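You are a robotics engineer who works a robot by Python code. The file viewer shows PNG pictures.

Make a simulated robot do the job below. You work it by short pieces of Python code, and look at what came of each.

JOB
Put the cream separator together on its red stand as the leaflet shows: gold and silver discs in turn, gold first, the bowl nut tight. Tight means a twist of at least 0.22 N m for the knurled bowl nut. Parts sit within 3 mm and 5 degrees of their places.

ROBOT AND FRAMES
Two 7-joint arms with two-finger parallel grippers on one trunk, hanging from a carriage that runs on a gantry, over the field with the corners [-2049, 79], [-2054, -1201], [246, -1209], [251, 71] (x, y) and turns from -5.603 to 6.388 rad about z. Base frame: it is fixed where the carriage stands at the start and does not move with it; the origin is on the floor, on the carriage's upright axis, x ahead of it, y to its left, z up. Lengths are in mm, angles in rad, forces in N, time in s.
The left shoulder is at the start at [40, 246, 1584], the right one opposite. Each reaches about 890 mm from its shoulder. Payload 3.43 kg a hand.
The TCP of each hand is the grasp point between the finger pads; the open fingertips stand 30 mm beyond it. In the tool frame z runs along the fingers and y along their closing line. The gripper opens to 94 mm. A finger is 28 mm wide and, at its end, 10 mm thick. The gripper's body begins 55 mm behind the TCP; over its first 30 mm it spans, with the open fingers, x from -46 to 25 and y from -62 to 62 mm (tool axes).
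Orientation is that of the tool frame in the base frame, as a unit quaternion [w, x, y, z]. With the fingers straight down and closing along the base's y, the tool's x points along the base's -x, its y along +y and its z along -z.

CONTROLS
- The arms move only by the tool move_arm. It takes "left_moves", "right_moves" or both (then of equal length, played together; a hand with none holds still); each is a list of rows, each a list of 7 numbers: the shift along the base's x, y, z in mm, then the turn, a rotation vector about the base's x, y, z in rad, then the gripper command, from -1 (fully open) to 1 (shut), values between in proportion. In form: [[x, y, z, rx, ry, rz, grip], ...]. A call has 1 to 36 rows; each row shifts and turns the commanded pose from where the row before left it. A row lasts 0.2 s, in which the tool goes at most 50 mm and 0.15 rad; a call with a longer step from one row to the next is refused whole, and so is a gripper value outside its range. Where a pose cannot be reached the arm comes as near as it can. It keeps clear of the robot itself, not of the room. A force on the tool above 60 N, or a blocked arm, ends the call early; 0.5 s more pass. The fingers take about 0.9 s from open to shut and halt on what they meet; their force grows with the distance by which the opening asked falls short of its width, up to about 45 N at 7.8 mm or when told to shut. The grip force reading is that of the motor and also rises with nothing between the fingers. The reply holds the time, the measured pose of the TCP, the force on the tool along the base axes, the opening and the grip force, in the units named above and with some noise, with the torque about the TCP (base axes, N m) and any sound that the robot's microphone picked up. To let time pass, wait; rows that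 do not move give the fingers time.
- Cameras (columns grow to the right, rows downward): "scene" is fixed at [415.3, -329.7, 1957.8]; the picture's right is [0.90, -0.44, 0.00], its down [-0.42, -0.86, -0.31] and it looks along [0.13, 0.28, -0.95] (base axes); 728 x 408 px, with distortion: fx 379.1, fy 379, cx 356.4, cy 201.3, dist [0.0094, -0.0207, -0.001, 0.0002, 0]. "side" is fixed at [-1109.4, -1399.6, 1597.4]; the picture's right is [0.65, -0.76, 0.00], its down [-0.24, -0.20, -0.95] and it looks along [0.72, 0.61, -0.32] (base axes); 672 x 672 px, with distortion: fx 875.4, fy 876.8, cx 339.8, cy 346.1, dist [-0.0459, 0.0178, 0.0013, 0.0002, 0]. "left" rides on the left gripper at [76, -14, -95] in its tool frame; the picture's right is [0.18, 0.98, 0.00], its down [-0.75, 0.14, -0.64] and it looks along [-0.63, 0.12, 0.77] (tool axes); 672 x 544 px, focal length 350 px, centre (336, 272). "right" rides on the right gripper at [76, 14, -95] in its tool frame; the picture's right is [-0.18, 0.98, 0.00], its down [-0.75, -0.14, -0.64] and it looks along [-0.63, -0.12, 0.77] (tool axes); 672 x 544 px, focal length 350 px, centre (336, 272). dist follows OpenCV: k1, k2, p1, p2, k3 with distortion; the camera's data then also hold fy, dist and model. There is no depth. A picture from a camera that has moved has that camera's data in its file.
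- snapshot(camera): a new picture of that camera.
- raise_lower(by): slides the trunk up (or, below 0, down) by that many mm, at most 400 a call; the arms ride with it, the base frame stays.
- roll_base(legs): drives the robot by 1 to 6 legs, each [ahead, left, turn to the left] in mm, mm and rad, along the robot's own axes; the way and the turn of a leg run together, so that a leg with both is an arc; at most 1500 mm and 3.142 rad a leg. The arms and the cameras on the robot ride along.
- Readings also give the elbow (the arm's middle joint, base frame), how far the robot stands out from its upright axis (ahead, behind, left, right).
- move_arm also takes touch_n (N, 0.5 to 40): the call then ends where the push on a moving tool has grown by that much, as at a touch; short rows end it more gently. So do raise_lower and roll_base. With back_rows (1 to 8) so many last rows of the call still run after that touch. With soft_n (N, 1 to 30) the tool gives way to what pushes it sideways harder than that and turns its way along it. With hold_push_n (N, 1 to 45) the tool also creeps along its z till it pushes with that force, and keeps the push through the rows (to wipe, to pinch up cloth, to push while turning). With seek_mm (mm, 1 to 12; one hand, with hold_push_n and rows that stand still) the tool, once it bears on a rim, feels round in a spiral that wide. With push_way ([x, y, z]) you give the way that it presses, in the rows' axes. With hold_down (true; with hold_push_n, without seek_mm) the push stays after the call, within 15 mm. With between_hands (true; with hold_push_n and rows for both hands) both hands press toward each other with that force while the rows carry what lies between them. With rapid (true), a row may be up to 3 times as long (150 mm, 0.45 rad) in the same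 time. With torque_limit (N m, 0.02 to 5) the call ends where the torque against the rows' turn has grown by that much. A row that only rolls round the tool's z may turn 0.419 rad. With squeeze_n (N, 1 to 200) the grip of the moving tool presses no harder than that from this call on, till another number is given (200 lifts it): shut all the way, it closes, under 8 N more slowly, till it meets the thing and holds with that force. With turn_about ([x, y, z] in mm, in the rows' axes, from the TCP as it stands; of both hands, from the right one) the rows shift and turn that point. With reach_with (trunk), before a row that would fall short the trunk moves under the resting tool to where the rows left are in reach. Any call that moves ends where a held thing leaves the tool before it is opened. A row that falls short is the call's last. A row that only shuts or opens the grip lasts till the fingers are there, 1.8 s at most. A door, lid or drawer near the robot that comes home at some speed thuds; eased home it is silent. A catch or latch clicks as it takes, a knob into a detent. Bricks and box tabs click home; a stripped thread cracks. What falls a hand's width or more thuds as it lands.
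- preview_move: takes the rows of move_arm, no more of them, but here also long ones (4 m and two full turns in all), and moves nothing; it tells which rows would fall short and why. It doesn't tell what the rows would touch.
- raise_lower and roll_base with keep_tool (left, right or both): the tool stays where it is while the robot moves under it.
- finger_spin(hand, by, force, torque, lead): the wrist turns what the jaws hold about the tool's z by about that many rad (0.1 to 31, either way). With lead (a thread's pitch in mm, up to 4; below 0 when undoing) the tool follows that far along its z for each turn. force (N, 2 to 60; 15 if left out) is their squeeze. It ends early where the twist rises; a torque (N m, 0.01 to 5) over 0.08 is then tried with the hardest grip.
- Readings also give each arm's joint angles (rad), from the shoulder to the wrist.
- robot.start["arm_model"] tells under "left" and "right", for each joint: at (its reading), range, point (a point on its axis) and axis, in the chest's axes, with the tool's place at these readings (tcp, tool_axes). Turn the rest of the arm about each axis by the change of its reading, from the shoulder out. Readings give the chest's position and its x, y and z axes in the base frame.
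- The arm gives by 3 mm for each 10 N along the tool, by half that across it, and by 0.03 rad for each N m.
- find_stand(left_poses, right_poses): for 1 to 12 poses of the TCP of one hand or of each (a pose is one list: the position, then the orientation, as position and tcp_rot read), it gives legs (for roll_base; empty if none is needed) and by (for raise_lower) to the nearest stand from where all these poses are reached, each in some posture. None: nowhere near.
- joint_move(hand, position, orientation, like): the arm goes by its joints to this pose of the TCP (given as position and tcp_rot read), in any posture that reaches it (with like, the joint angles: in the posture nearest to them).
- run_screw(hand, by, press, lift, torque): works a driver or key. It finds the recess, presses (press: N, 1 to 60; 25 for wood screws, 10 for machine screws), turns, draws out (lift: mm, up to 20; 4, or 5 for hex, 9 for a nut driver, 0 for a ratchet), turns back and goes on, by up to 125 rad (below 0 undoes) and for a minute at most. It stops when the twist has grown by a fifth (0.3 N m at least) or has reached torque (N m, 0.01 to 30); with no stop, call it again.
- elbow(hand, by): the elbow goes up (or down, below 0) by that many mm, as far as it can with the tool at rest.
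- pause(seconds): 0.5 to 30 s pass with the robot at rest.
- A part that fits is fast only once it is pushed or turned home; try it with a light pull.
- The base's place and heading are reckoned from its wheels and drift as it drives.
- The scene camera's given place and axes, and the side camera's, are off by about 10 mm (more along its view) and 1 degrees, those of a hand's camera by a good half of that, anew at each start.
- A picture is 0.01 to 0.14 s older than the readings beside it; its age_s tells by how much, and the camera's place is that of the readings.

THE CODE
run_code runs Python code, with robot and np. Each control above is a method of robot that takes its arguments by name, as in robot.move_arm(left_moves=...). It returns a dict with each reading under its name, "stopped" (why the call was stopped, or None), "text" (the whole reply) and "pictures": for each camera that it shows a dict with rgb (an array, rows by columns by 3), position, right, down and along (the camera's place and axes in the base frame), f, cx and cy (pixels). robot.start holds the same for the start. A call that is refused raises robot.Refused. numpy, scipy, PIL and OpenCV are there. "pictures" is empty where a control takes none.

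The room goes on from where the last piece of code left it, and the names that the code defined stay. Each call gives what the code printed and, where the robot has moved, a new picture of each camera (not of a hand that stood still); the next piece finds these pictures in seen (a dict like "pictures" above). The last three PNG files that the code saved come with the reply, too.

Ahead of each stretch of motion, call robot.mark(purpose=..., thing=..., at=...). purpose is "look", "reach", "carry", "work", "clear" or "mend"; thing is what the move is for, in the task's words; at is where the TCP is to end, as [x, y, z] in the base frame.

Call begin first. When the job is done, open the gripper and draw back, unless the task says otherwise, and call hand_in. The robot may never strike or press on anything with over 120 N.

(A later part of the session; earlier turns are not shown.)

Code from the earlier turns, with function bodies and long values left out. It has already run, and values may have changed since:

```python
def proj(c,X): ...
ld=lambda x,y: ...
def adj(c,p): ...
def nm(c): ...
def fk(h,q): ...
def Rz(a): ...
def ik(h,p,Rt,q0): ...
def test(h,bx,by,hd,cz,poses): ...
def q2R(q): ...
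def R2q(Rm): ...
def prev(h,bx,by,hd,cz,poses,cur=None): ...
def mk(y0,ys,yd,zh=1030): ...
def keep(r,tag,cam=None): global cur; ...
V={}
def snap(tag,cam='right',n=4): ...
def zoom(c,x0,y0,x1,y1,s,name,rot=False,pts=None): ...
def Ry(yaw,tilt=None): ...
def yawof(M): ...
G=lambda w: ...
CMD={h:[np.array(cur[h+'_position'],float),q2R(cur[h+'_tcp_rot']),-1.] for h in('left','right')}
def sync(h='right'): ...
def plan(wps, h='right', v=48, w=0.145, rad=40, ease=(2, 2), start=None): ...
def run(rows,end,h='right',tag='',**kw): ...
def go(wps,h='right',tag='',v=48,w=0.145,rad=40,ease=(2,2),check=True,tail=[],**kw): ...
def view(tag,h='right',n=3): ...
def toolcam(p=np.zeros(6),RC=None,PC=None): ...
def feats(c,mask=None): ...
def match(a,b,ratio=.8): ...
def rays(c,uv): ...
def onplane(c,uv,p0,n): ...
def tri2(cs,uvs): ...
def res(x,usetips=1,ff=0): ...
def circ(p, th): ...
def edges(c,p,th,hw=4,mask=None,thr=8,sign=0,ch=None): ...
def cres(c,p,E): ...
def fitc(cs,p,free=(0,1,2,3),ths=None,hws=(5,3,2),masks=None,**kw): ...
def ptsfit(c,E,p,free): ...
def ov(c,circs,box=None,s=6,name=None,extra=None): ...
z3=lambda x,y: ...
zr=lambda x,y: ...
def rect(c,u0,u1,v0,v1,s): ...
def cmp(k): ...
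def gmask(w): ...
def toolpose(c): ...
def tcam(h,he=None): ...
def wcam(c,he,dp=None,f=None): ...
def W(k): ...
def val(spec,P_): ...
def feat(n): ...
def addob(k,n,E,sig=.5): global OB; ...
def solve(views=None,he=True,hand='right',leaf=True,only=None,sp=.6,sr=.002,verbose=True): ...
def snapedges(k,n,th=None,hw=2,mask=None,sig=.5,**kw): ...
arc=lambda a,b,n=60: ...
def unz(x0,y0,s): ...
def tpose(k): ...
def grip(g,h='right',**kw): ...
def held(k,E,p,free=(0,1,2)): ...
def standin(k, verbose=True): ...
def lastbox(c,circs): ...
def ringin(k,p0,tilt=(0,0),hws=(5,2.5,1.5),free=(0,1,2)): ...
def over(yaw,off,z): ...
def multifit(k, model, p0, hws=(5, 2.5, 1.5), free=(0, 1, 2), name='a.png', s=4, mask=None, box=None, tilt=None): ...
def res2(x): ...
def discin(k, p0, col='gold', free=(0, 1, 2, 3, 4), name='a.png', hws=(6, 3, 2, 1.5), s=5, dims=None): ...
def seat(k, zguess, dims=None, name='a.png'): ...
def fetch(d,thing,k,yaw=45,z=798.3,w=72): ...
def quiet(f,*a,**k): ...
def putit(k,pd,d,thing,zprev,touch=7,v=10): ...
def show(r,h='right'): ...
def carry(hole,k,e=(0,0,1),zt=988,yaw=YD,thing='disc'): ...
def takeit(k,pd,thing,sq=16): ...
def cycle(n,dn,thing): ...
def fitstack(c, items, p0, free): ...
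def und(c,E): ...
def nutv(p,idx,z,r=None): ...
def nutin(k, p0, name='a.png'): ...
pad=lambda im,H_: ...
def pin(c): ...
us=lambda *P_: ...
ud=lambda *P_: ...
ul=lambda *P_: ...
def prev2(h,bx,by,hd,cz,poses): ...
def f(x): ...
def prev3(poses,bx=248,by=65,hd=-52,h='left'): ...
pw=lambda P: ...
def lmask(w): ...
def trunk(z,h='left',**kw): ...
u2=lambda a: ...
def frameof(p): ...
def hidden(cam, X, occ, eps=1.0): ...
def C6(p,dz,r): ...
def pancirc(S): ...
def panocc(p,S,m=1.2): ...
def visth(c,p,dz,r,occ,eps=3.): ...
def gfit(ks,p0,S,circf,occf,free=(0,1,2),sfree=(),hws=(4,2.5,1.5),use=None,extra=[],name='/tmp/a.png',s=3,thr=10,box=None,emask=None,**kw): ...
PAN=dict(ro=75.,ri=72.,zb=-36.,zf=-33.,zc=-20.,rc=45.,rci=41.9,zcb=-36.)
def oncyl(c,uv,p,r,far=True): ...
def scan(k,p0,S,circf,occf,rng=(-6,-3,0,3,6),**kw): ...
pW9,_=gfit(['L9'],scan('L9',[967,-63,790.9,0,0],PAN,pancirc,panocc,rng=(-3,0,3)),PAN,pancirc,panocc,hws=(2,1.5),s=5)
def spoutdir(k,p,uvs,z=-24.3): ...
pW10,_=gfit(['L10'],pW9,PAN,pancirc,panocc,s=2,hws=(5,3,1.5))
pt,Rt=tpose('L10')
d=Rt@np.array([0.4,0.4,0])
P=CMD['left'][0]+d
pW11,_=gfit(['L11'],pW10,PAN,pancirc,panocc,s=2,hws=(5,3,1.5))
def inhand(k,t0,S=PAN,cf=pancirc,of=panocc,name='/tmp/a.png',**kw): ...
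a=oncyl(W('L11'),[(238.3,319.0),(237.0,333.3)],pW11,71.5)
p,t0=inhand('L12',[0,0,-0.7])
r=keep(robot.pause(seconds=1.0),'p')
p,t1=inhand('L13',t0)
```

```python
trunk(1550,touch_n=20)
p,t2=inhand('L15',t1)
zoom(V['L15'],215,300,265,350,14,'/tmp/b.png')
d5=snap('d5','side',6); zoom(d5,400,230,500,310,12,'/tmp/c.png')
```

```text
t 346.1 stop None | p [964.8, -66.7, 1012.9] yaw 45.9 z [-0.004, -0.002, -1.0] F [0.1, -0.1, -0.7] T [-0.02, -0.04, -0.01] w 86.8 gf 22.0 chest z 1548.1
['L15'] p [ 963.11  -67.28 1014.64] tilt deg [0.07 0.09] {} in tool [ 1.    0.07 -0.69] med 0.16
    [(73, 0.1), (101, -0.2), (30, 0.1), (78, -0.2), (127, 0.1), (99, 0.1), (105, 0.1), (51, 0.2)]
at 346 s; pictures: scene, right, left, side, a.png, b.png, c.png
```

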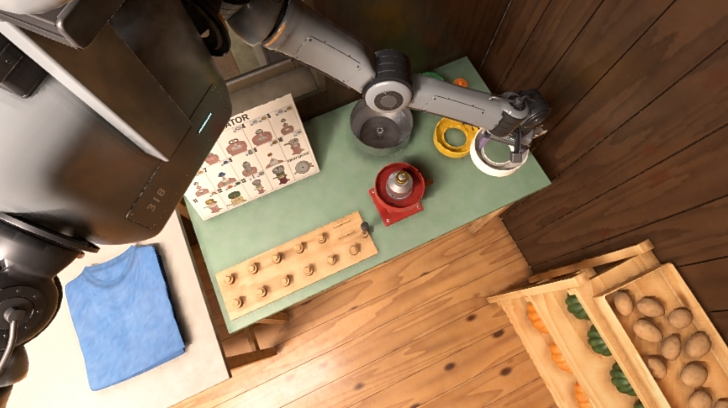

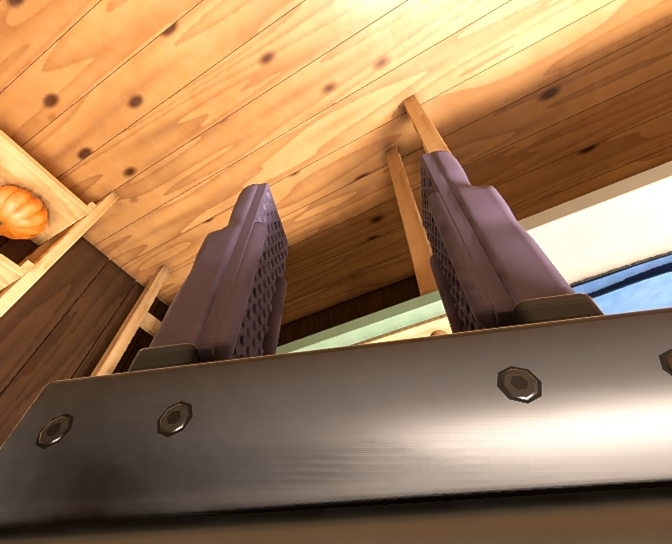

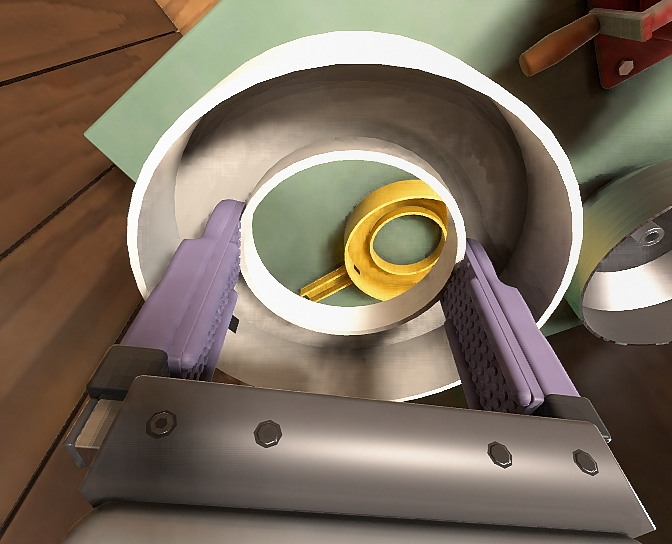

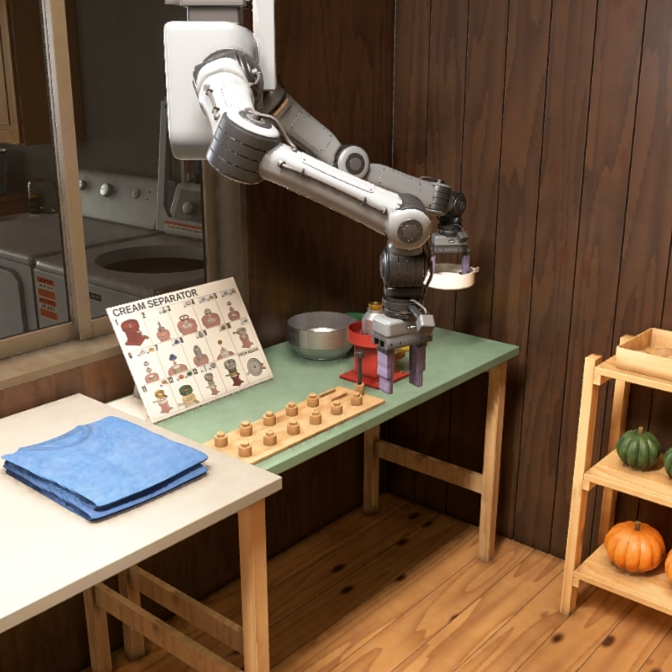

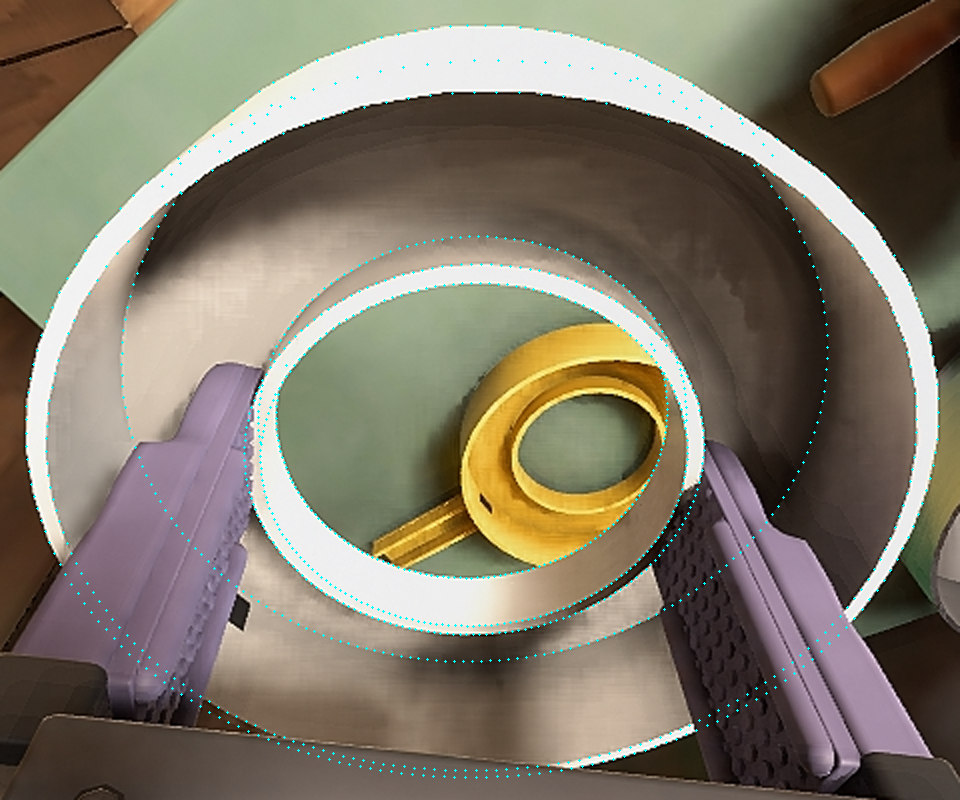

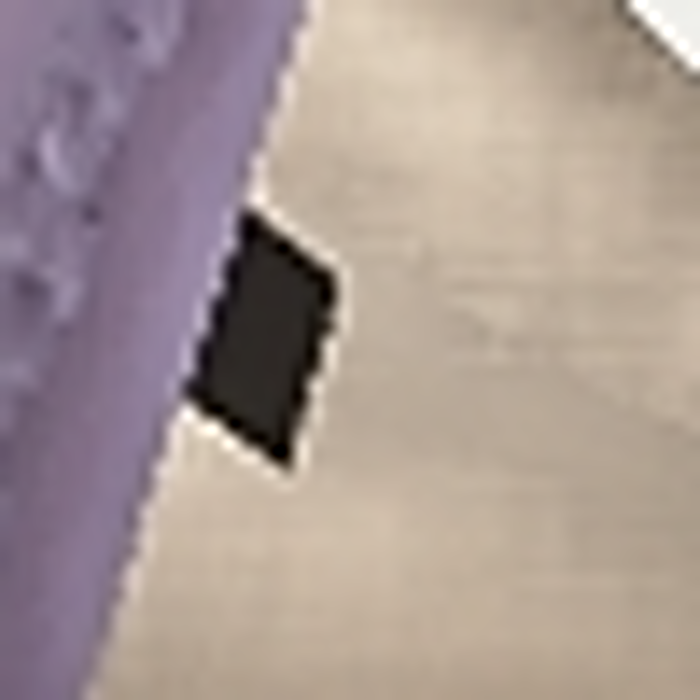

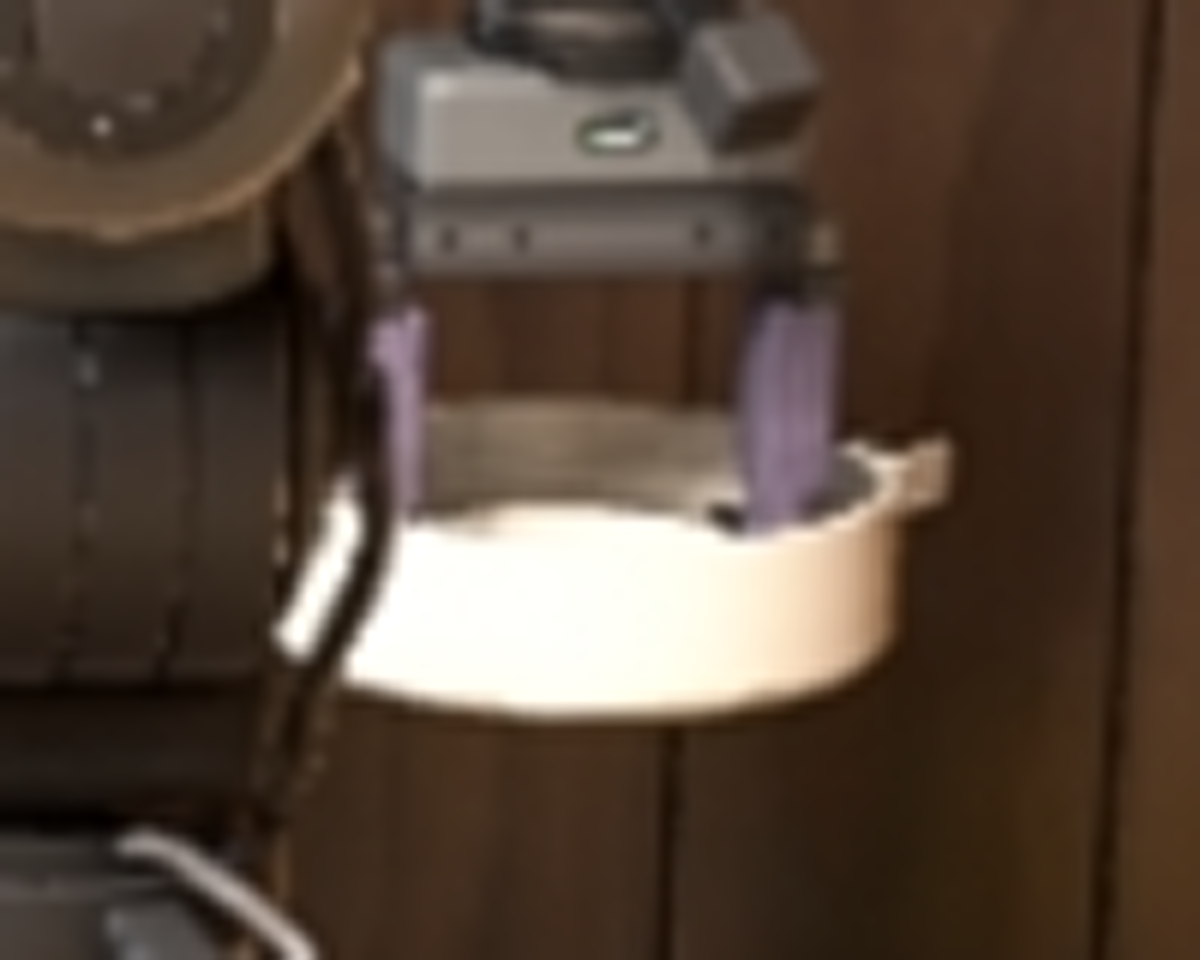

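```python
a=oncyl(W('L15'),unz(215,300,14)((342,272),(293,474)),p,71.5); print(a, yawof(tpose('L15')[1]))
rel=a[:,0].mean()-5.47-yawof(tpose('L15')[1]); YW=-160.3-rel; print(rel,YW)
RW=Ry(YW); tg=np.array([690.5,-14.5,0])-RW@[1,0,0]*[1,1,0]
go([((830,-42,1026),Ry(-35),None),(tg+[0,0,1022],RW,None),(tg+[0,0,1008],RW,None)],'left',v=22,w=.11,rad=[60,8],ease=(4,3))
p,t2=inhand('L16',t1); print(cur['left_elbow'],cur['left_joint angles'])
```

```text
[[  6.138 -30.734]
 [  6.45  -21.518]] 45.85617433134837
-45.032575928389534 -115.26742407161048
t 352.4 stop None | p [690.0, -15.7, 1005.9] yaw -114.9 z [0.002, 0.001, -1.0] F [-0.5, 0.1, -0.7] T [0.0, 0.04, 0.01] w 86.8 gf 22.2 chest z 1548.1
['L16'] p [ 690.08  -14.65 1007.85] tilt deg [-0.02  0.04] {} in tool [ 0.97  0.09 -0.64] med 0.18
    [(97, 0.1), (88, -0.3), (31, 0.1), (77, -0.2), (127, 0.1), (135, 0.1), (111, -0.1), (63, 0.2)]
[407.5, 189.8, 1210.3] [-0.126, -0.087, 0.346, 1.772, -0.635, -1.637, -0.878]
at 352 s; pictures: scene, left, side, a.png
```

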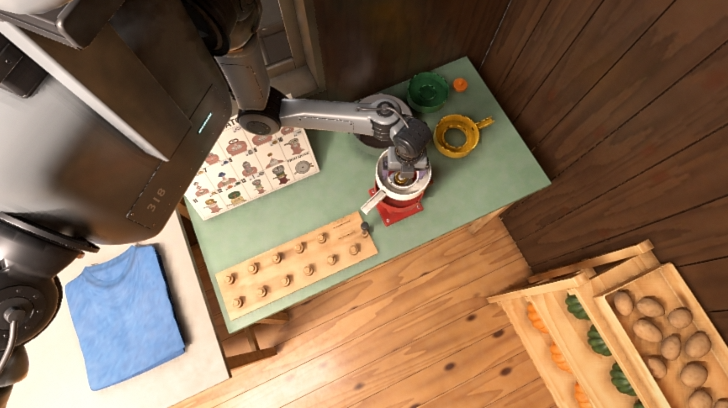

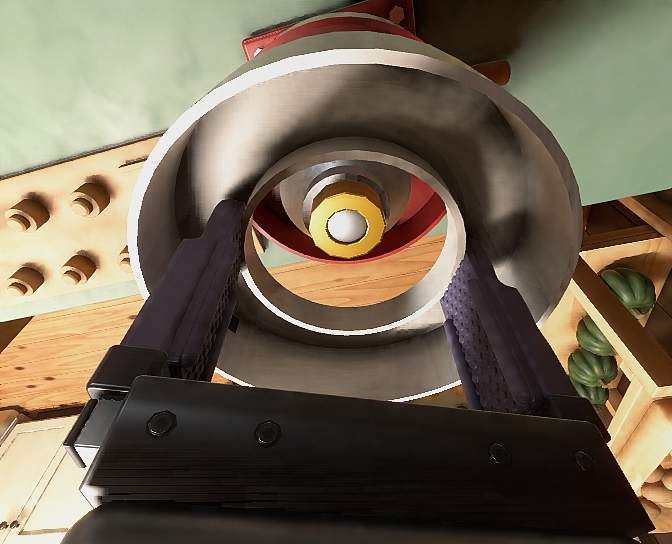

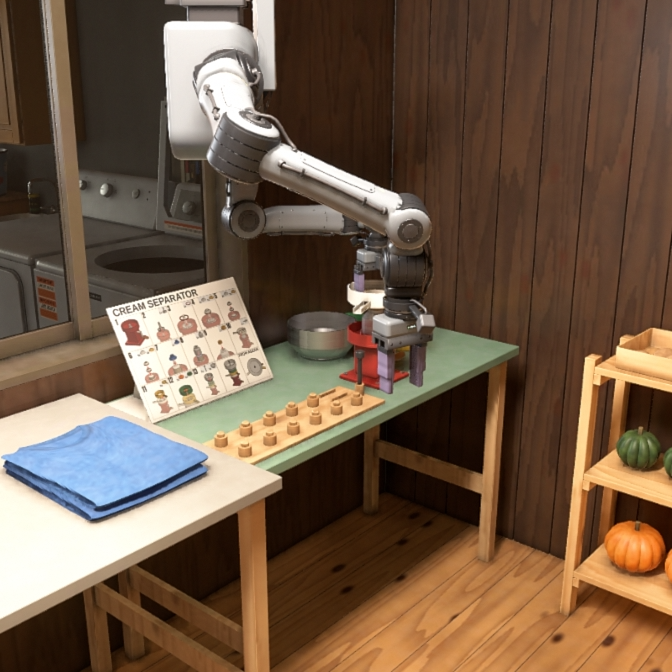

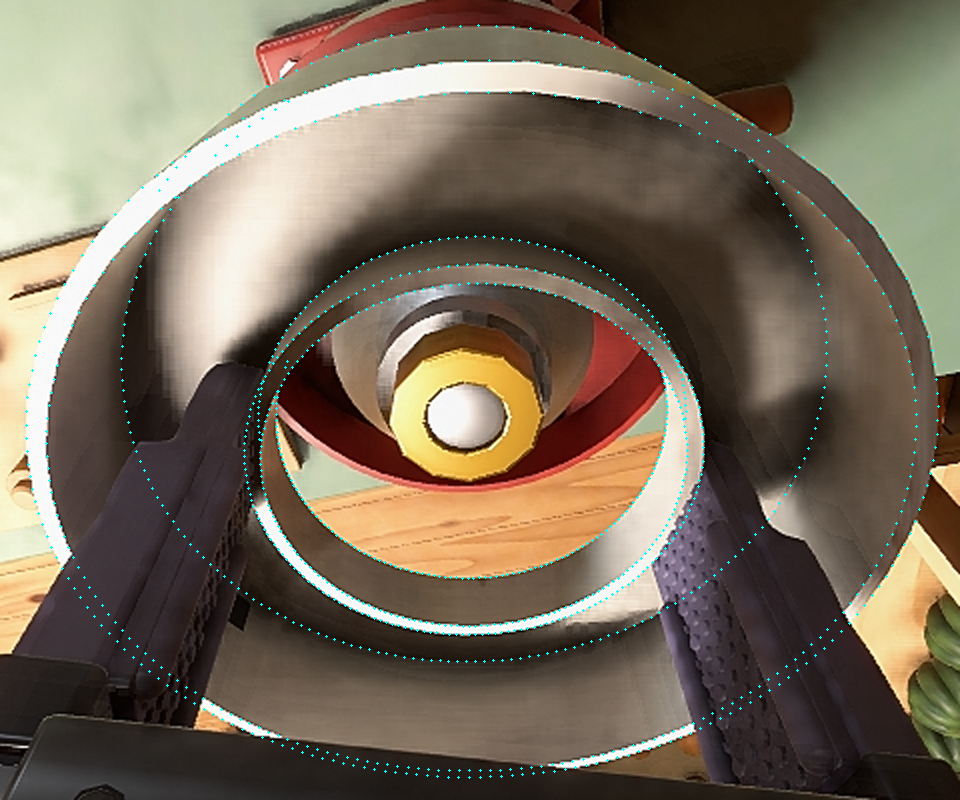

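```python
pH=p.copy(); c=W('L16')
x,y=690.5,-14.8
ov(c,[(x,y,892.3,75),(x,y,892.3,72),(x,y,863,75),(x,y,960,17.6),(x,y,960,9),(x,y,923,35.9),(x,y,947,21)],box=[230,0,470,290],s=5,name='/tmp/a.png')
zoom(c,230,0,470,290,5,'/tmp/b.png')
```

```text
at 352 s; pictures: a.png, b.png
```

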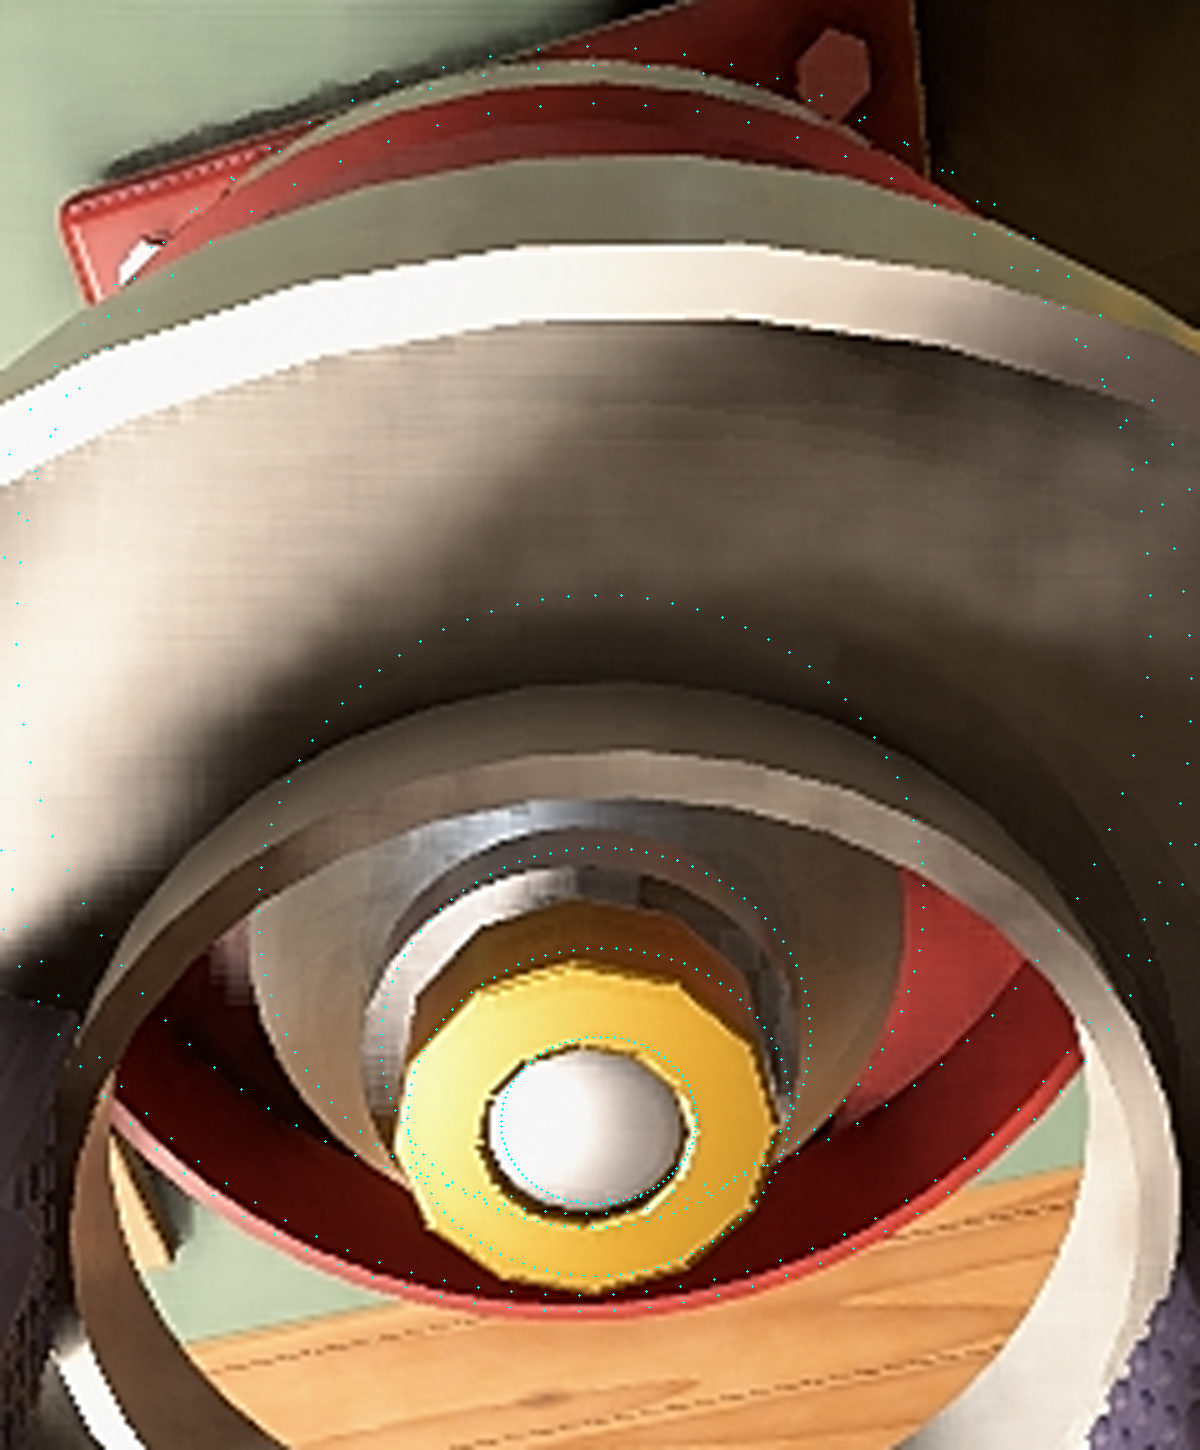

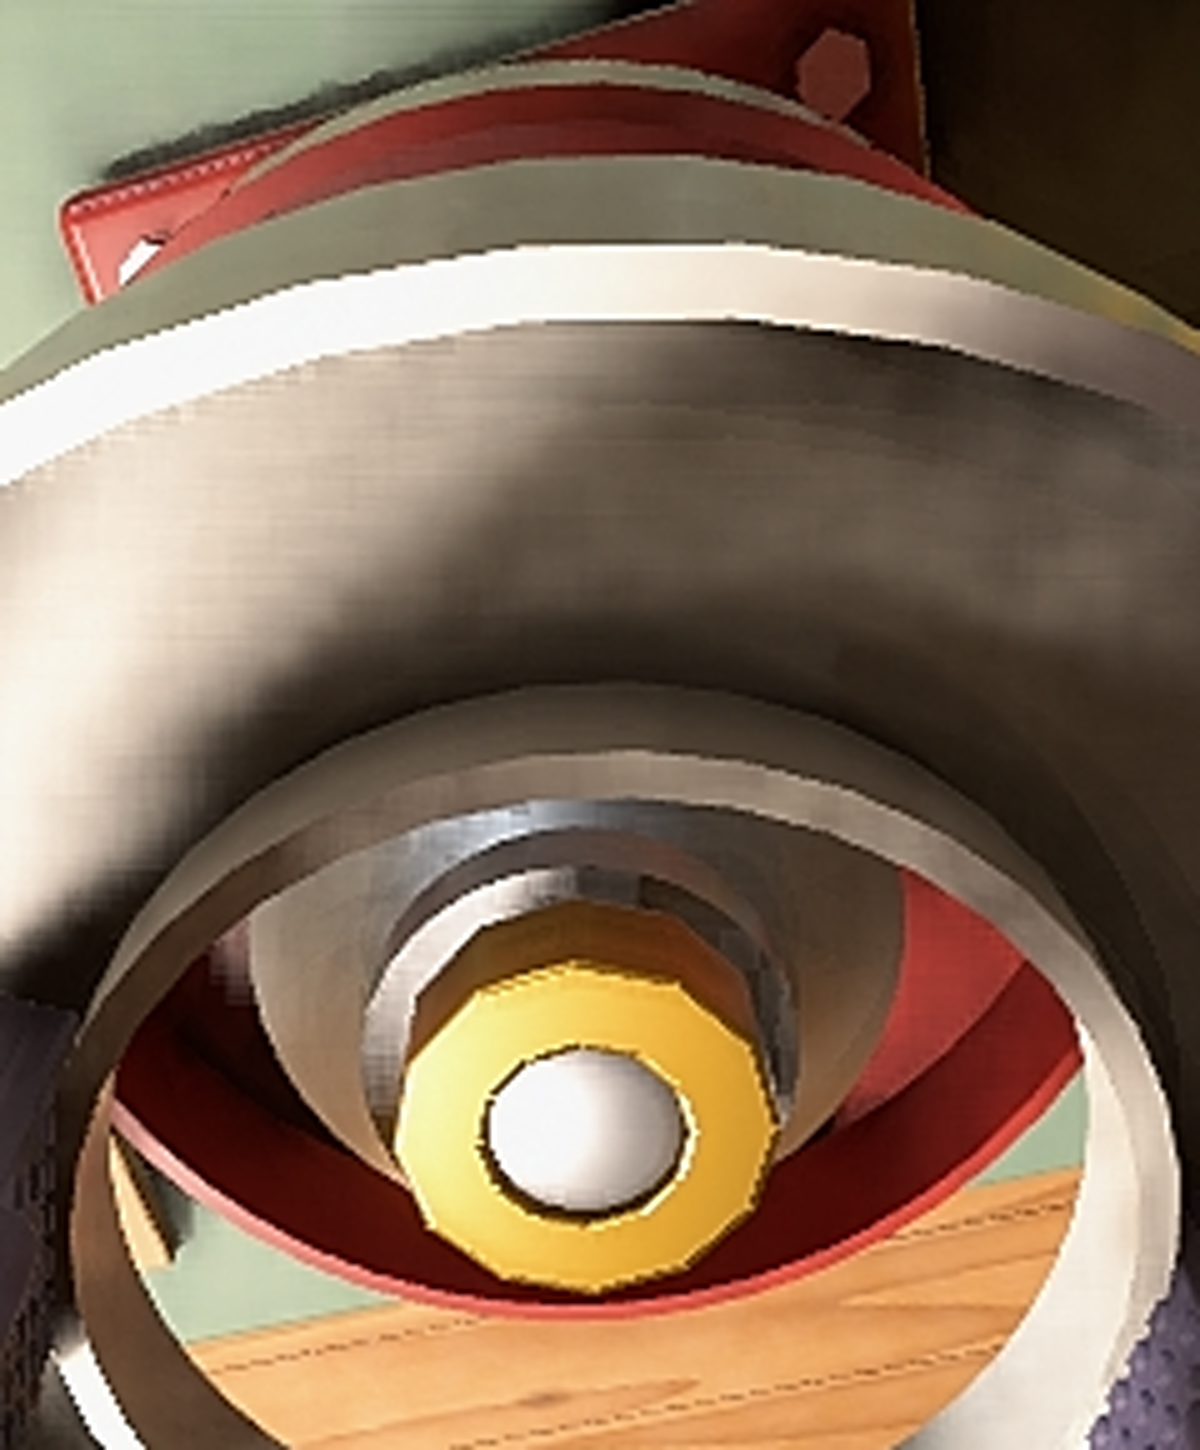

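```python
ST=dict(ro=75.,ri=72.,zb=-29.,zf=-26.,hz=30.7,hr=35.9,nz=67.7,nr=9.3)
def stcirc(S): return [(0,S['ro']),(0,S['ri']),(S['zb'],S['ro']),(S['zf'],S['ri']),(S['hz'],S['hr']),(S['nz'],S['nr'])]
def stocc(p,S): return [(p,'cyl',S['ro'],S['zb']-1,1),(p,'cyl',S['ri'],S['zf'],1),(p,'cyl',S['hr'],-20,S['hz']+.5),(p,'ann',S['hz']+3,0,S['hr']-3),(p,'cyl',22,S['hz'],56),(p,'ann',55,0,22),(p,'ann',S['nz']-.5,10.5,18.5),(p,'cyl',18.5,55,S['nz']-.5)]
pS,ST2=gfit(['L16'],[692,-15.5,892.3,0,0],ST,stcirc,stocc,free=(0,1,2),sfree=('zb',),use=[0,1,2,3,4],extra=panocc(pH,PAN,2.),hws=(4,2.5,1.5),s=4,box=[230,0,470,290])
print('stand - held',pS[:3]-pH[:3])
pS_,_=gfit(['L16'],pS,ST2,stcirc,stocc,free=(0,1),use=[0,1,2],extra=panocc(pH,PAN,2.),hws=(2,1.5),name=None)
pS_,_=gfit(['L16'],pS,ST2,stcirc,stocc,free=(0,1),use=[4,5],sfree=('nr',),extra=panocc(pH,PAN,2.),hws=(2,1.5),name=None)
cmp('L16')
```

```text
['L16'] p [691.29 -14.8  891.61] tilt deg [0. 0.] {'zb': -7.0} in tool [  1.12   1.28 115.6 ] med 0.43
    [(80, -0.0), (20, -0.2), (24, 0.1), (42, 0.1), (15, 0.2)]
stand - held [   1.216   -0.15  -116.24 ]
['L16'] p [691.4  -14.77 891.61] tilt deg [0. 0.] {} in tool [  1.19   1.37 115.6 ] med 0.37
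    [(79, -0.1), (22, -0.3), (24, 0.1)]
['L16'] p [689.81 -15.85 891.61] tilt deg [0. 0.] {'nr': 9.2} in tool [ -0.46   0.38 115.6 ] med 0.28
    [(21, 0.3), (103, 0.0)]
L16 cam-pose [ 689.583  -15.489 1007.204] cmd-cam [0.49  0.084 0.796] read-cam [ 0.417 -0.211 -1.304] rot cmd-cam [-1.864  0.669 -6.342] rot read-cam [-0.791 -1.022 -0.073]
at 352 s; pictures: a.png
```

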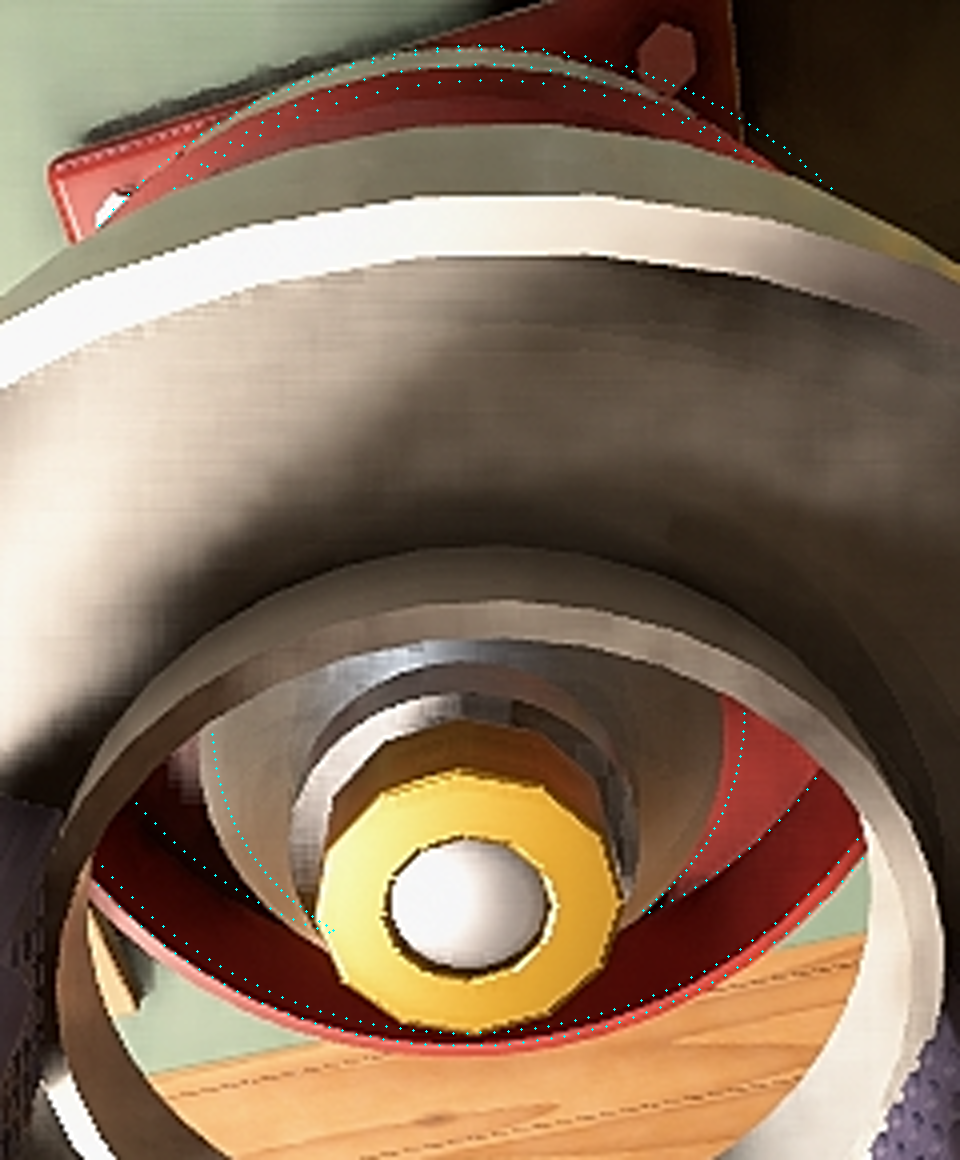

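```python
uz=unz(230,0,5); c=W('L16')
Eo=uz((200,1192),(300,1260),(450,1309),(600,1320),(750,1302),(900,1228),(1000,1150),(1075,1075),(330,140),(450,98),(580,84),(700,95),(800,120))
q=ptsfit(c,Eo,[689,-16,892.3,75],(0,1,2)); print(q,cres(c,q,np.array(Eo)).round(1))
pS,ST2=gfit(['L16'],np.r_[q[:3],0,0],ST,stcirc,stocc,free=(0,1,2),sfree=('zb','hz','nz','nr','zf'),extra=panocc(pH,PAN,2.),hws=(1.5,1.2),s=4,box=[230,0,470,290],thr=6)
print('stand - held',pS[:3]-pH[:3])
```

```text
[689.388 -16.061 892.577  75.   ] [ 1.1 -0.2 -0.2 -0.2 -1.5  0.2  0.8  0.1 -0.  -0.4 -0.1  0.3  0.1]
['L16'] p [689.17 -15.82 892.92] tilt deg [0. 0.] {'zb': -32.72, 'hz': 30.4, 'nz': 67.65, 'nr': 9.28, 'zf': -26.79} in tool [ -0.7   -0.21 114.28] med 0.13
    [(95, -0.0), (80, 0.0), (45, -0.1), (30, -0.0), (28, -0.1), (143, 0.0)]
stand - held [  -0.906   -1.174 -114.929]
at 352 s; pictures: a.png
```

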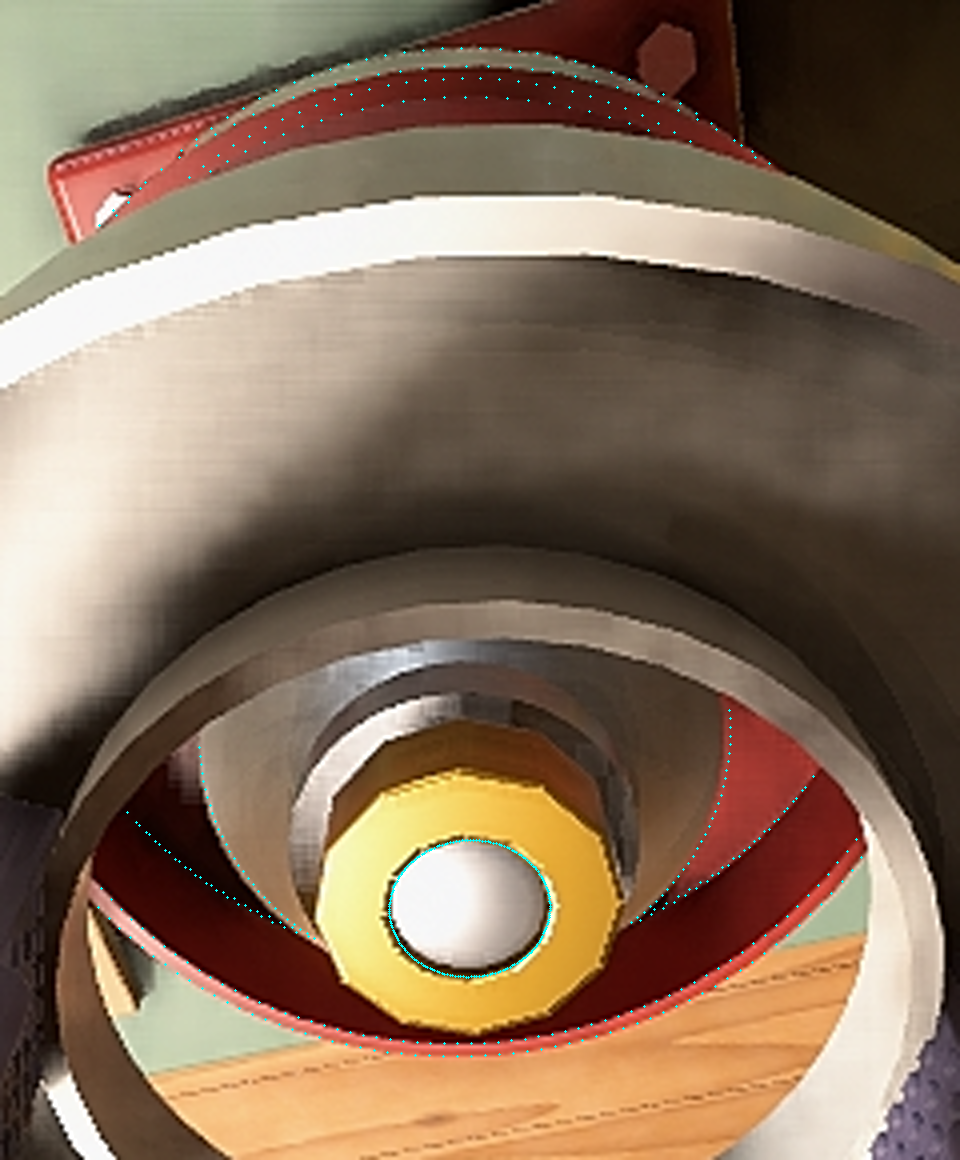

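```python
ST=ST2; P=CMD['left'][0]+[-0.9,-1.2,0]
go([(P+[0,0,-15],None,None),(P+[0,0,-69],None,None)],'left',v=16,ease=(2,3),rad=5)
pH,t2=inhand('L17',t1,name=None)
zoom(V['L17'],230,0,480,345,4,'/tmp/b.png')
pS2,_=gfit(['L17'],pS,ST,stcirc,stocc,free=(0,1),extra=panocc(pH,PAN,2.),hws=(3,2,1.2),s=4,box=[230,0,480,345],thr=6)
print('stand - held',pS2[:3]-pH[:3])
```

```text
t 354.1 stop None | p [689.8, -16.9, 938.1] yaw -114.9 z [0.002, 0.001, -1.0] F [0.4, 0.5, -1.5] T [0.02, -0.01, 0.01] w 86.8 gf 21.7 chest z 1548.1
['L17'] p [689.89 -16.42 939.76] tilt deg [-0.05  0.03] {} in tool [ 0.96  0.09 -0.67] med 0.22
    [(96, 0.2), (90, -0.3), (33, 0.1), (67, -0.3), (85, 0.1), (96, 0.1), (37, -0.0), (62, 0.2)]
['L17'] p [689.66 -16.31 892.92] tilt deg [0. 0.] {} in tool [ 0.93 -0.16 46.17] med 0.41
    [(29, -0.0), (0, None), (27, -0.3), (2, 0.8), (49, 0.0), (44, 0.4)]
stand - held [ -0.23    0.112 -46.84 ]
at 354 s; pictures: scene, left, side, b.png, a.png
```

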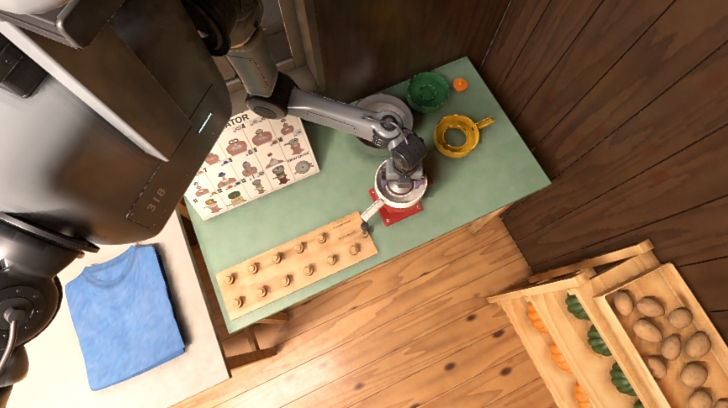

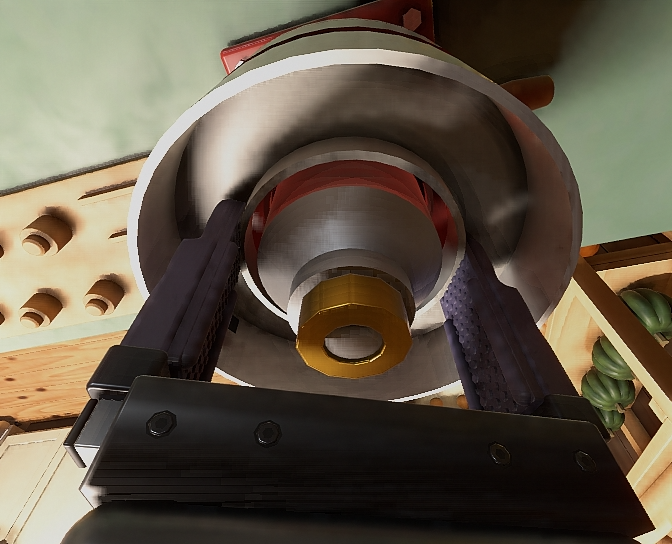

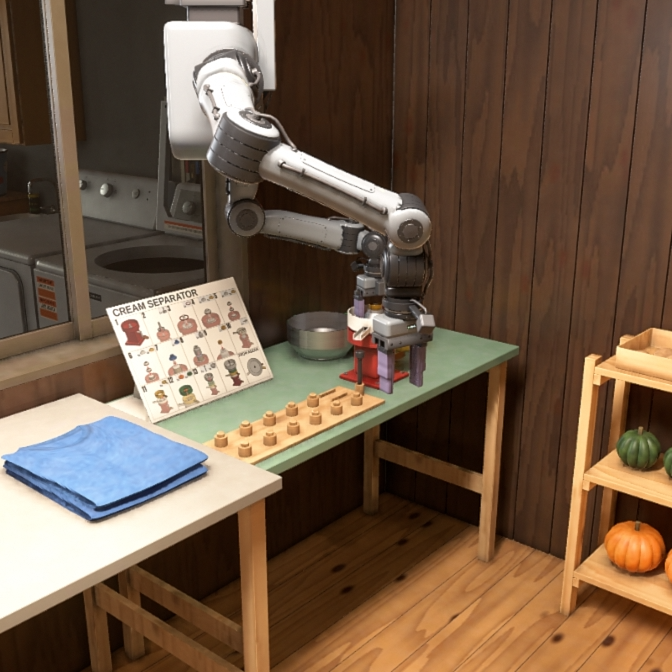

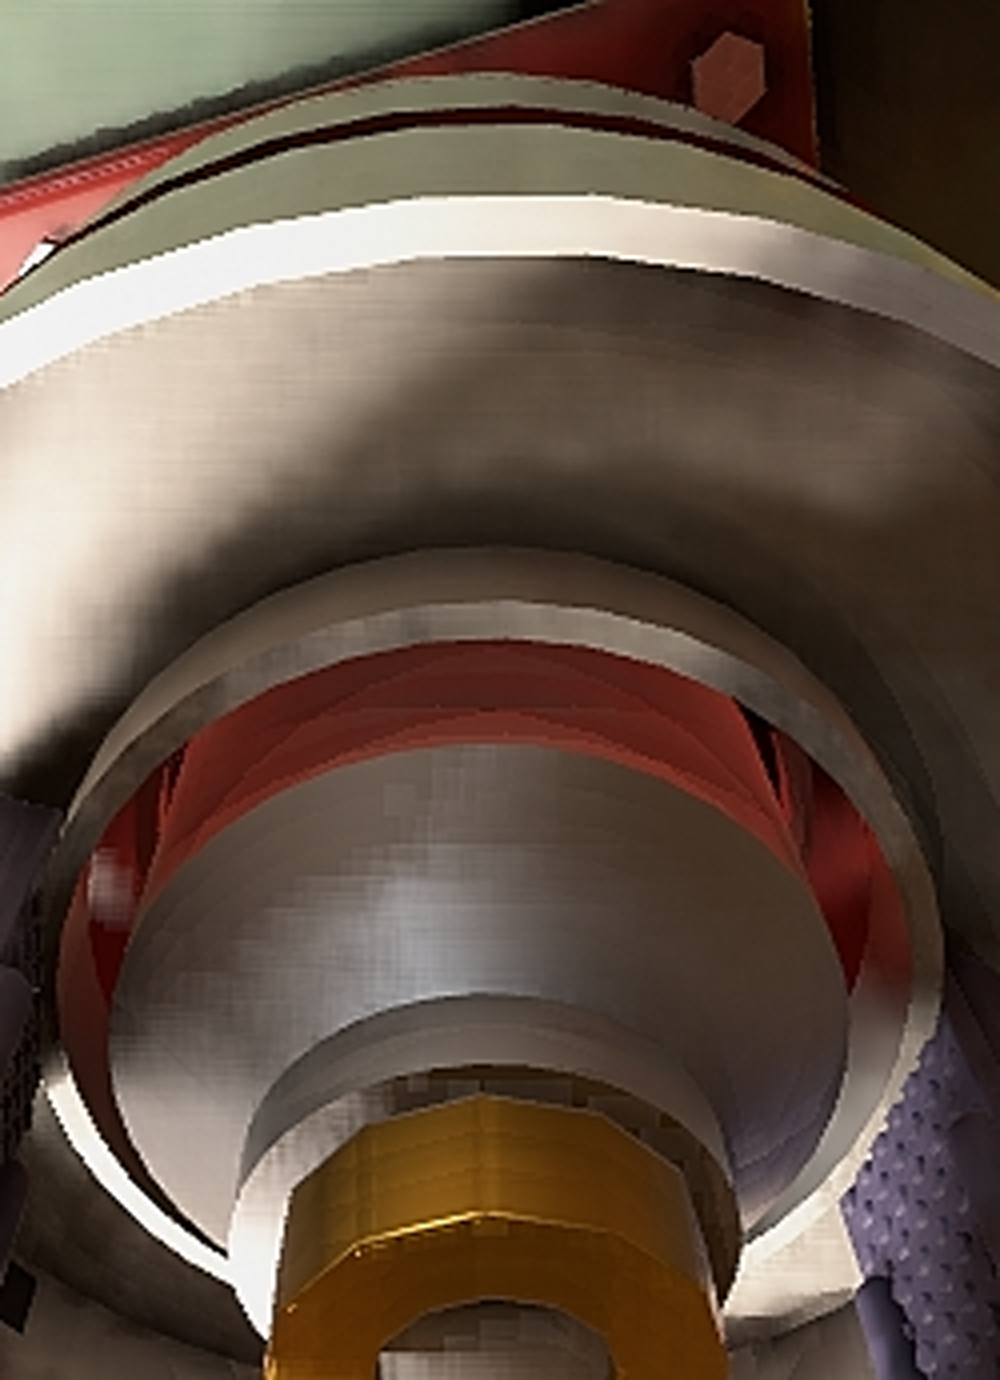

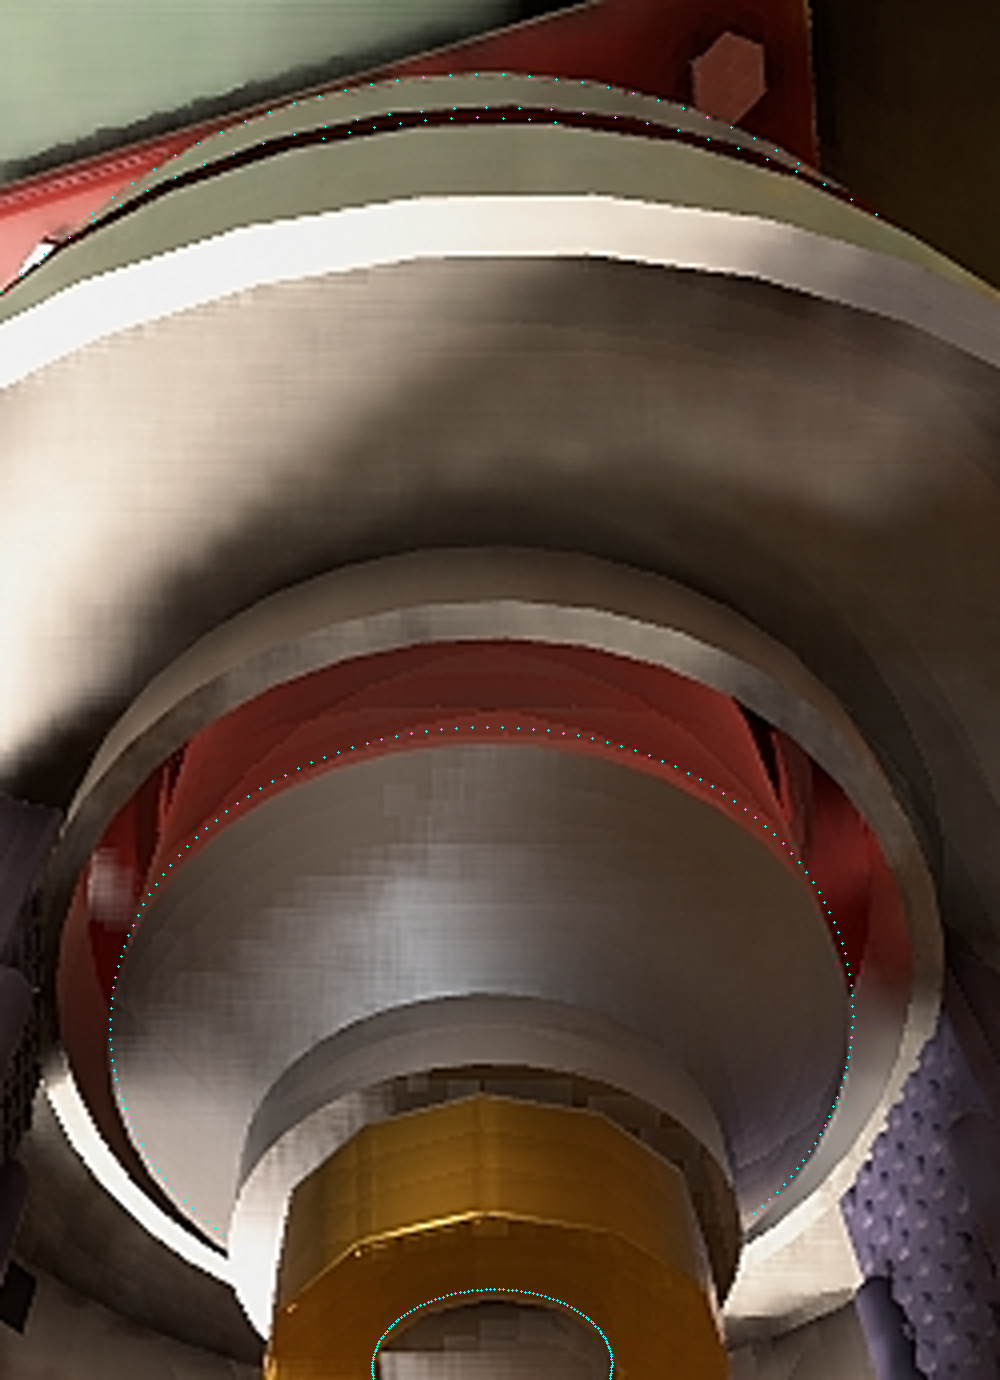

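```python
d6=snap('d6','side',8); s6=snap('s6','scene',8)
zoom(d6,330,295,400,405,10,'/tmp/a.png'); zoom(s6,340,180,410,250,14,'/tmp/b.png')
P=np.array([543,-79,866.]); good=[]
for k,c in V.items():
    if c.get('hand') in('right','left'):
        w=W(k); u=proj(w,P)[0]; d=(P-w['position'])@w['along']
        if d>0 and 10<u[0]<660 and 10<u[1]<330: good.append((k,u.round().tolist(),round(d)))
print(good)
```

```text
[('r8', [13.0, 104.0], 168), ('Nh', [434.0, 288.0], 300), ('N1', [436.0, 298.0], 292), ('N4', [354.0, 318.0], 302), ('L16', [195.0, 265.0], 298), ('L17', [163.0, 323.0], 244)]
at 354 s; pictures: a.png, b.png
```

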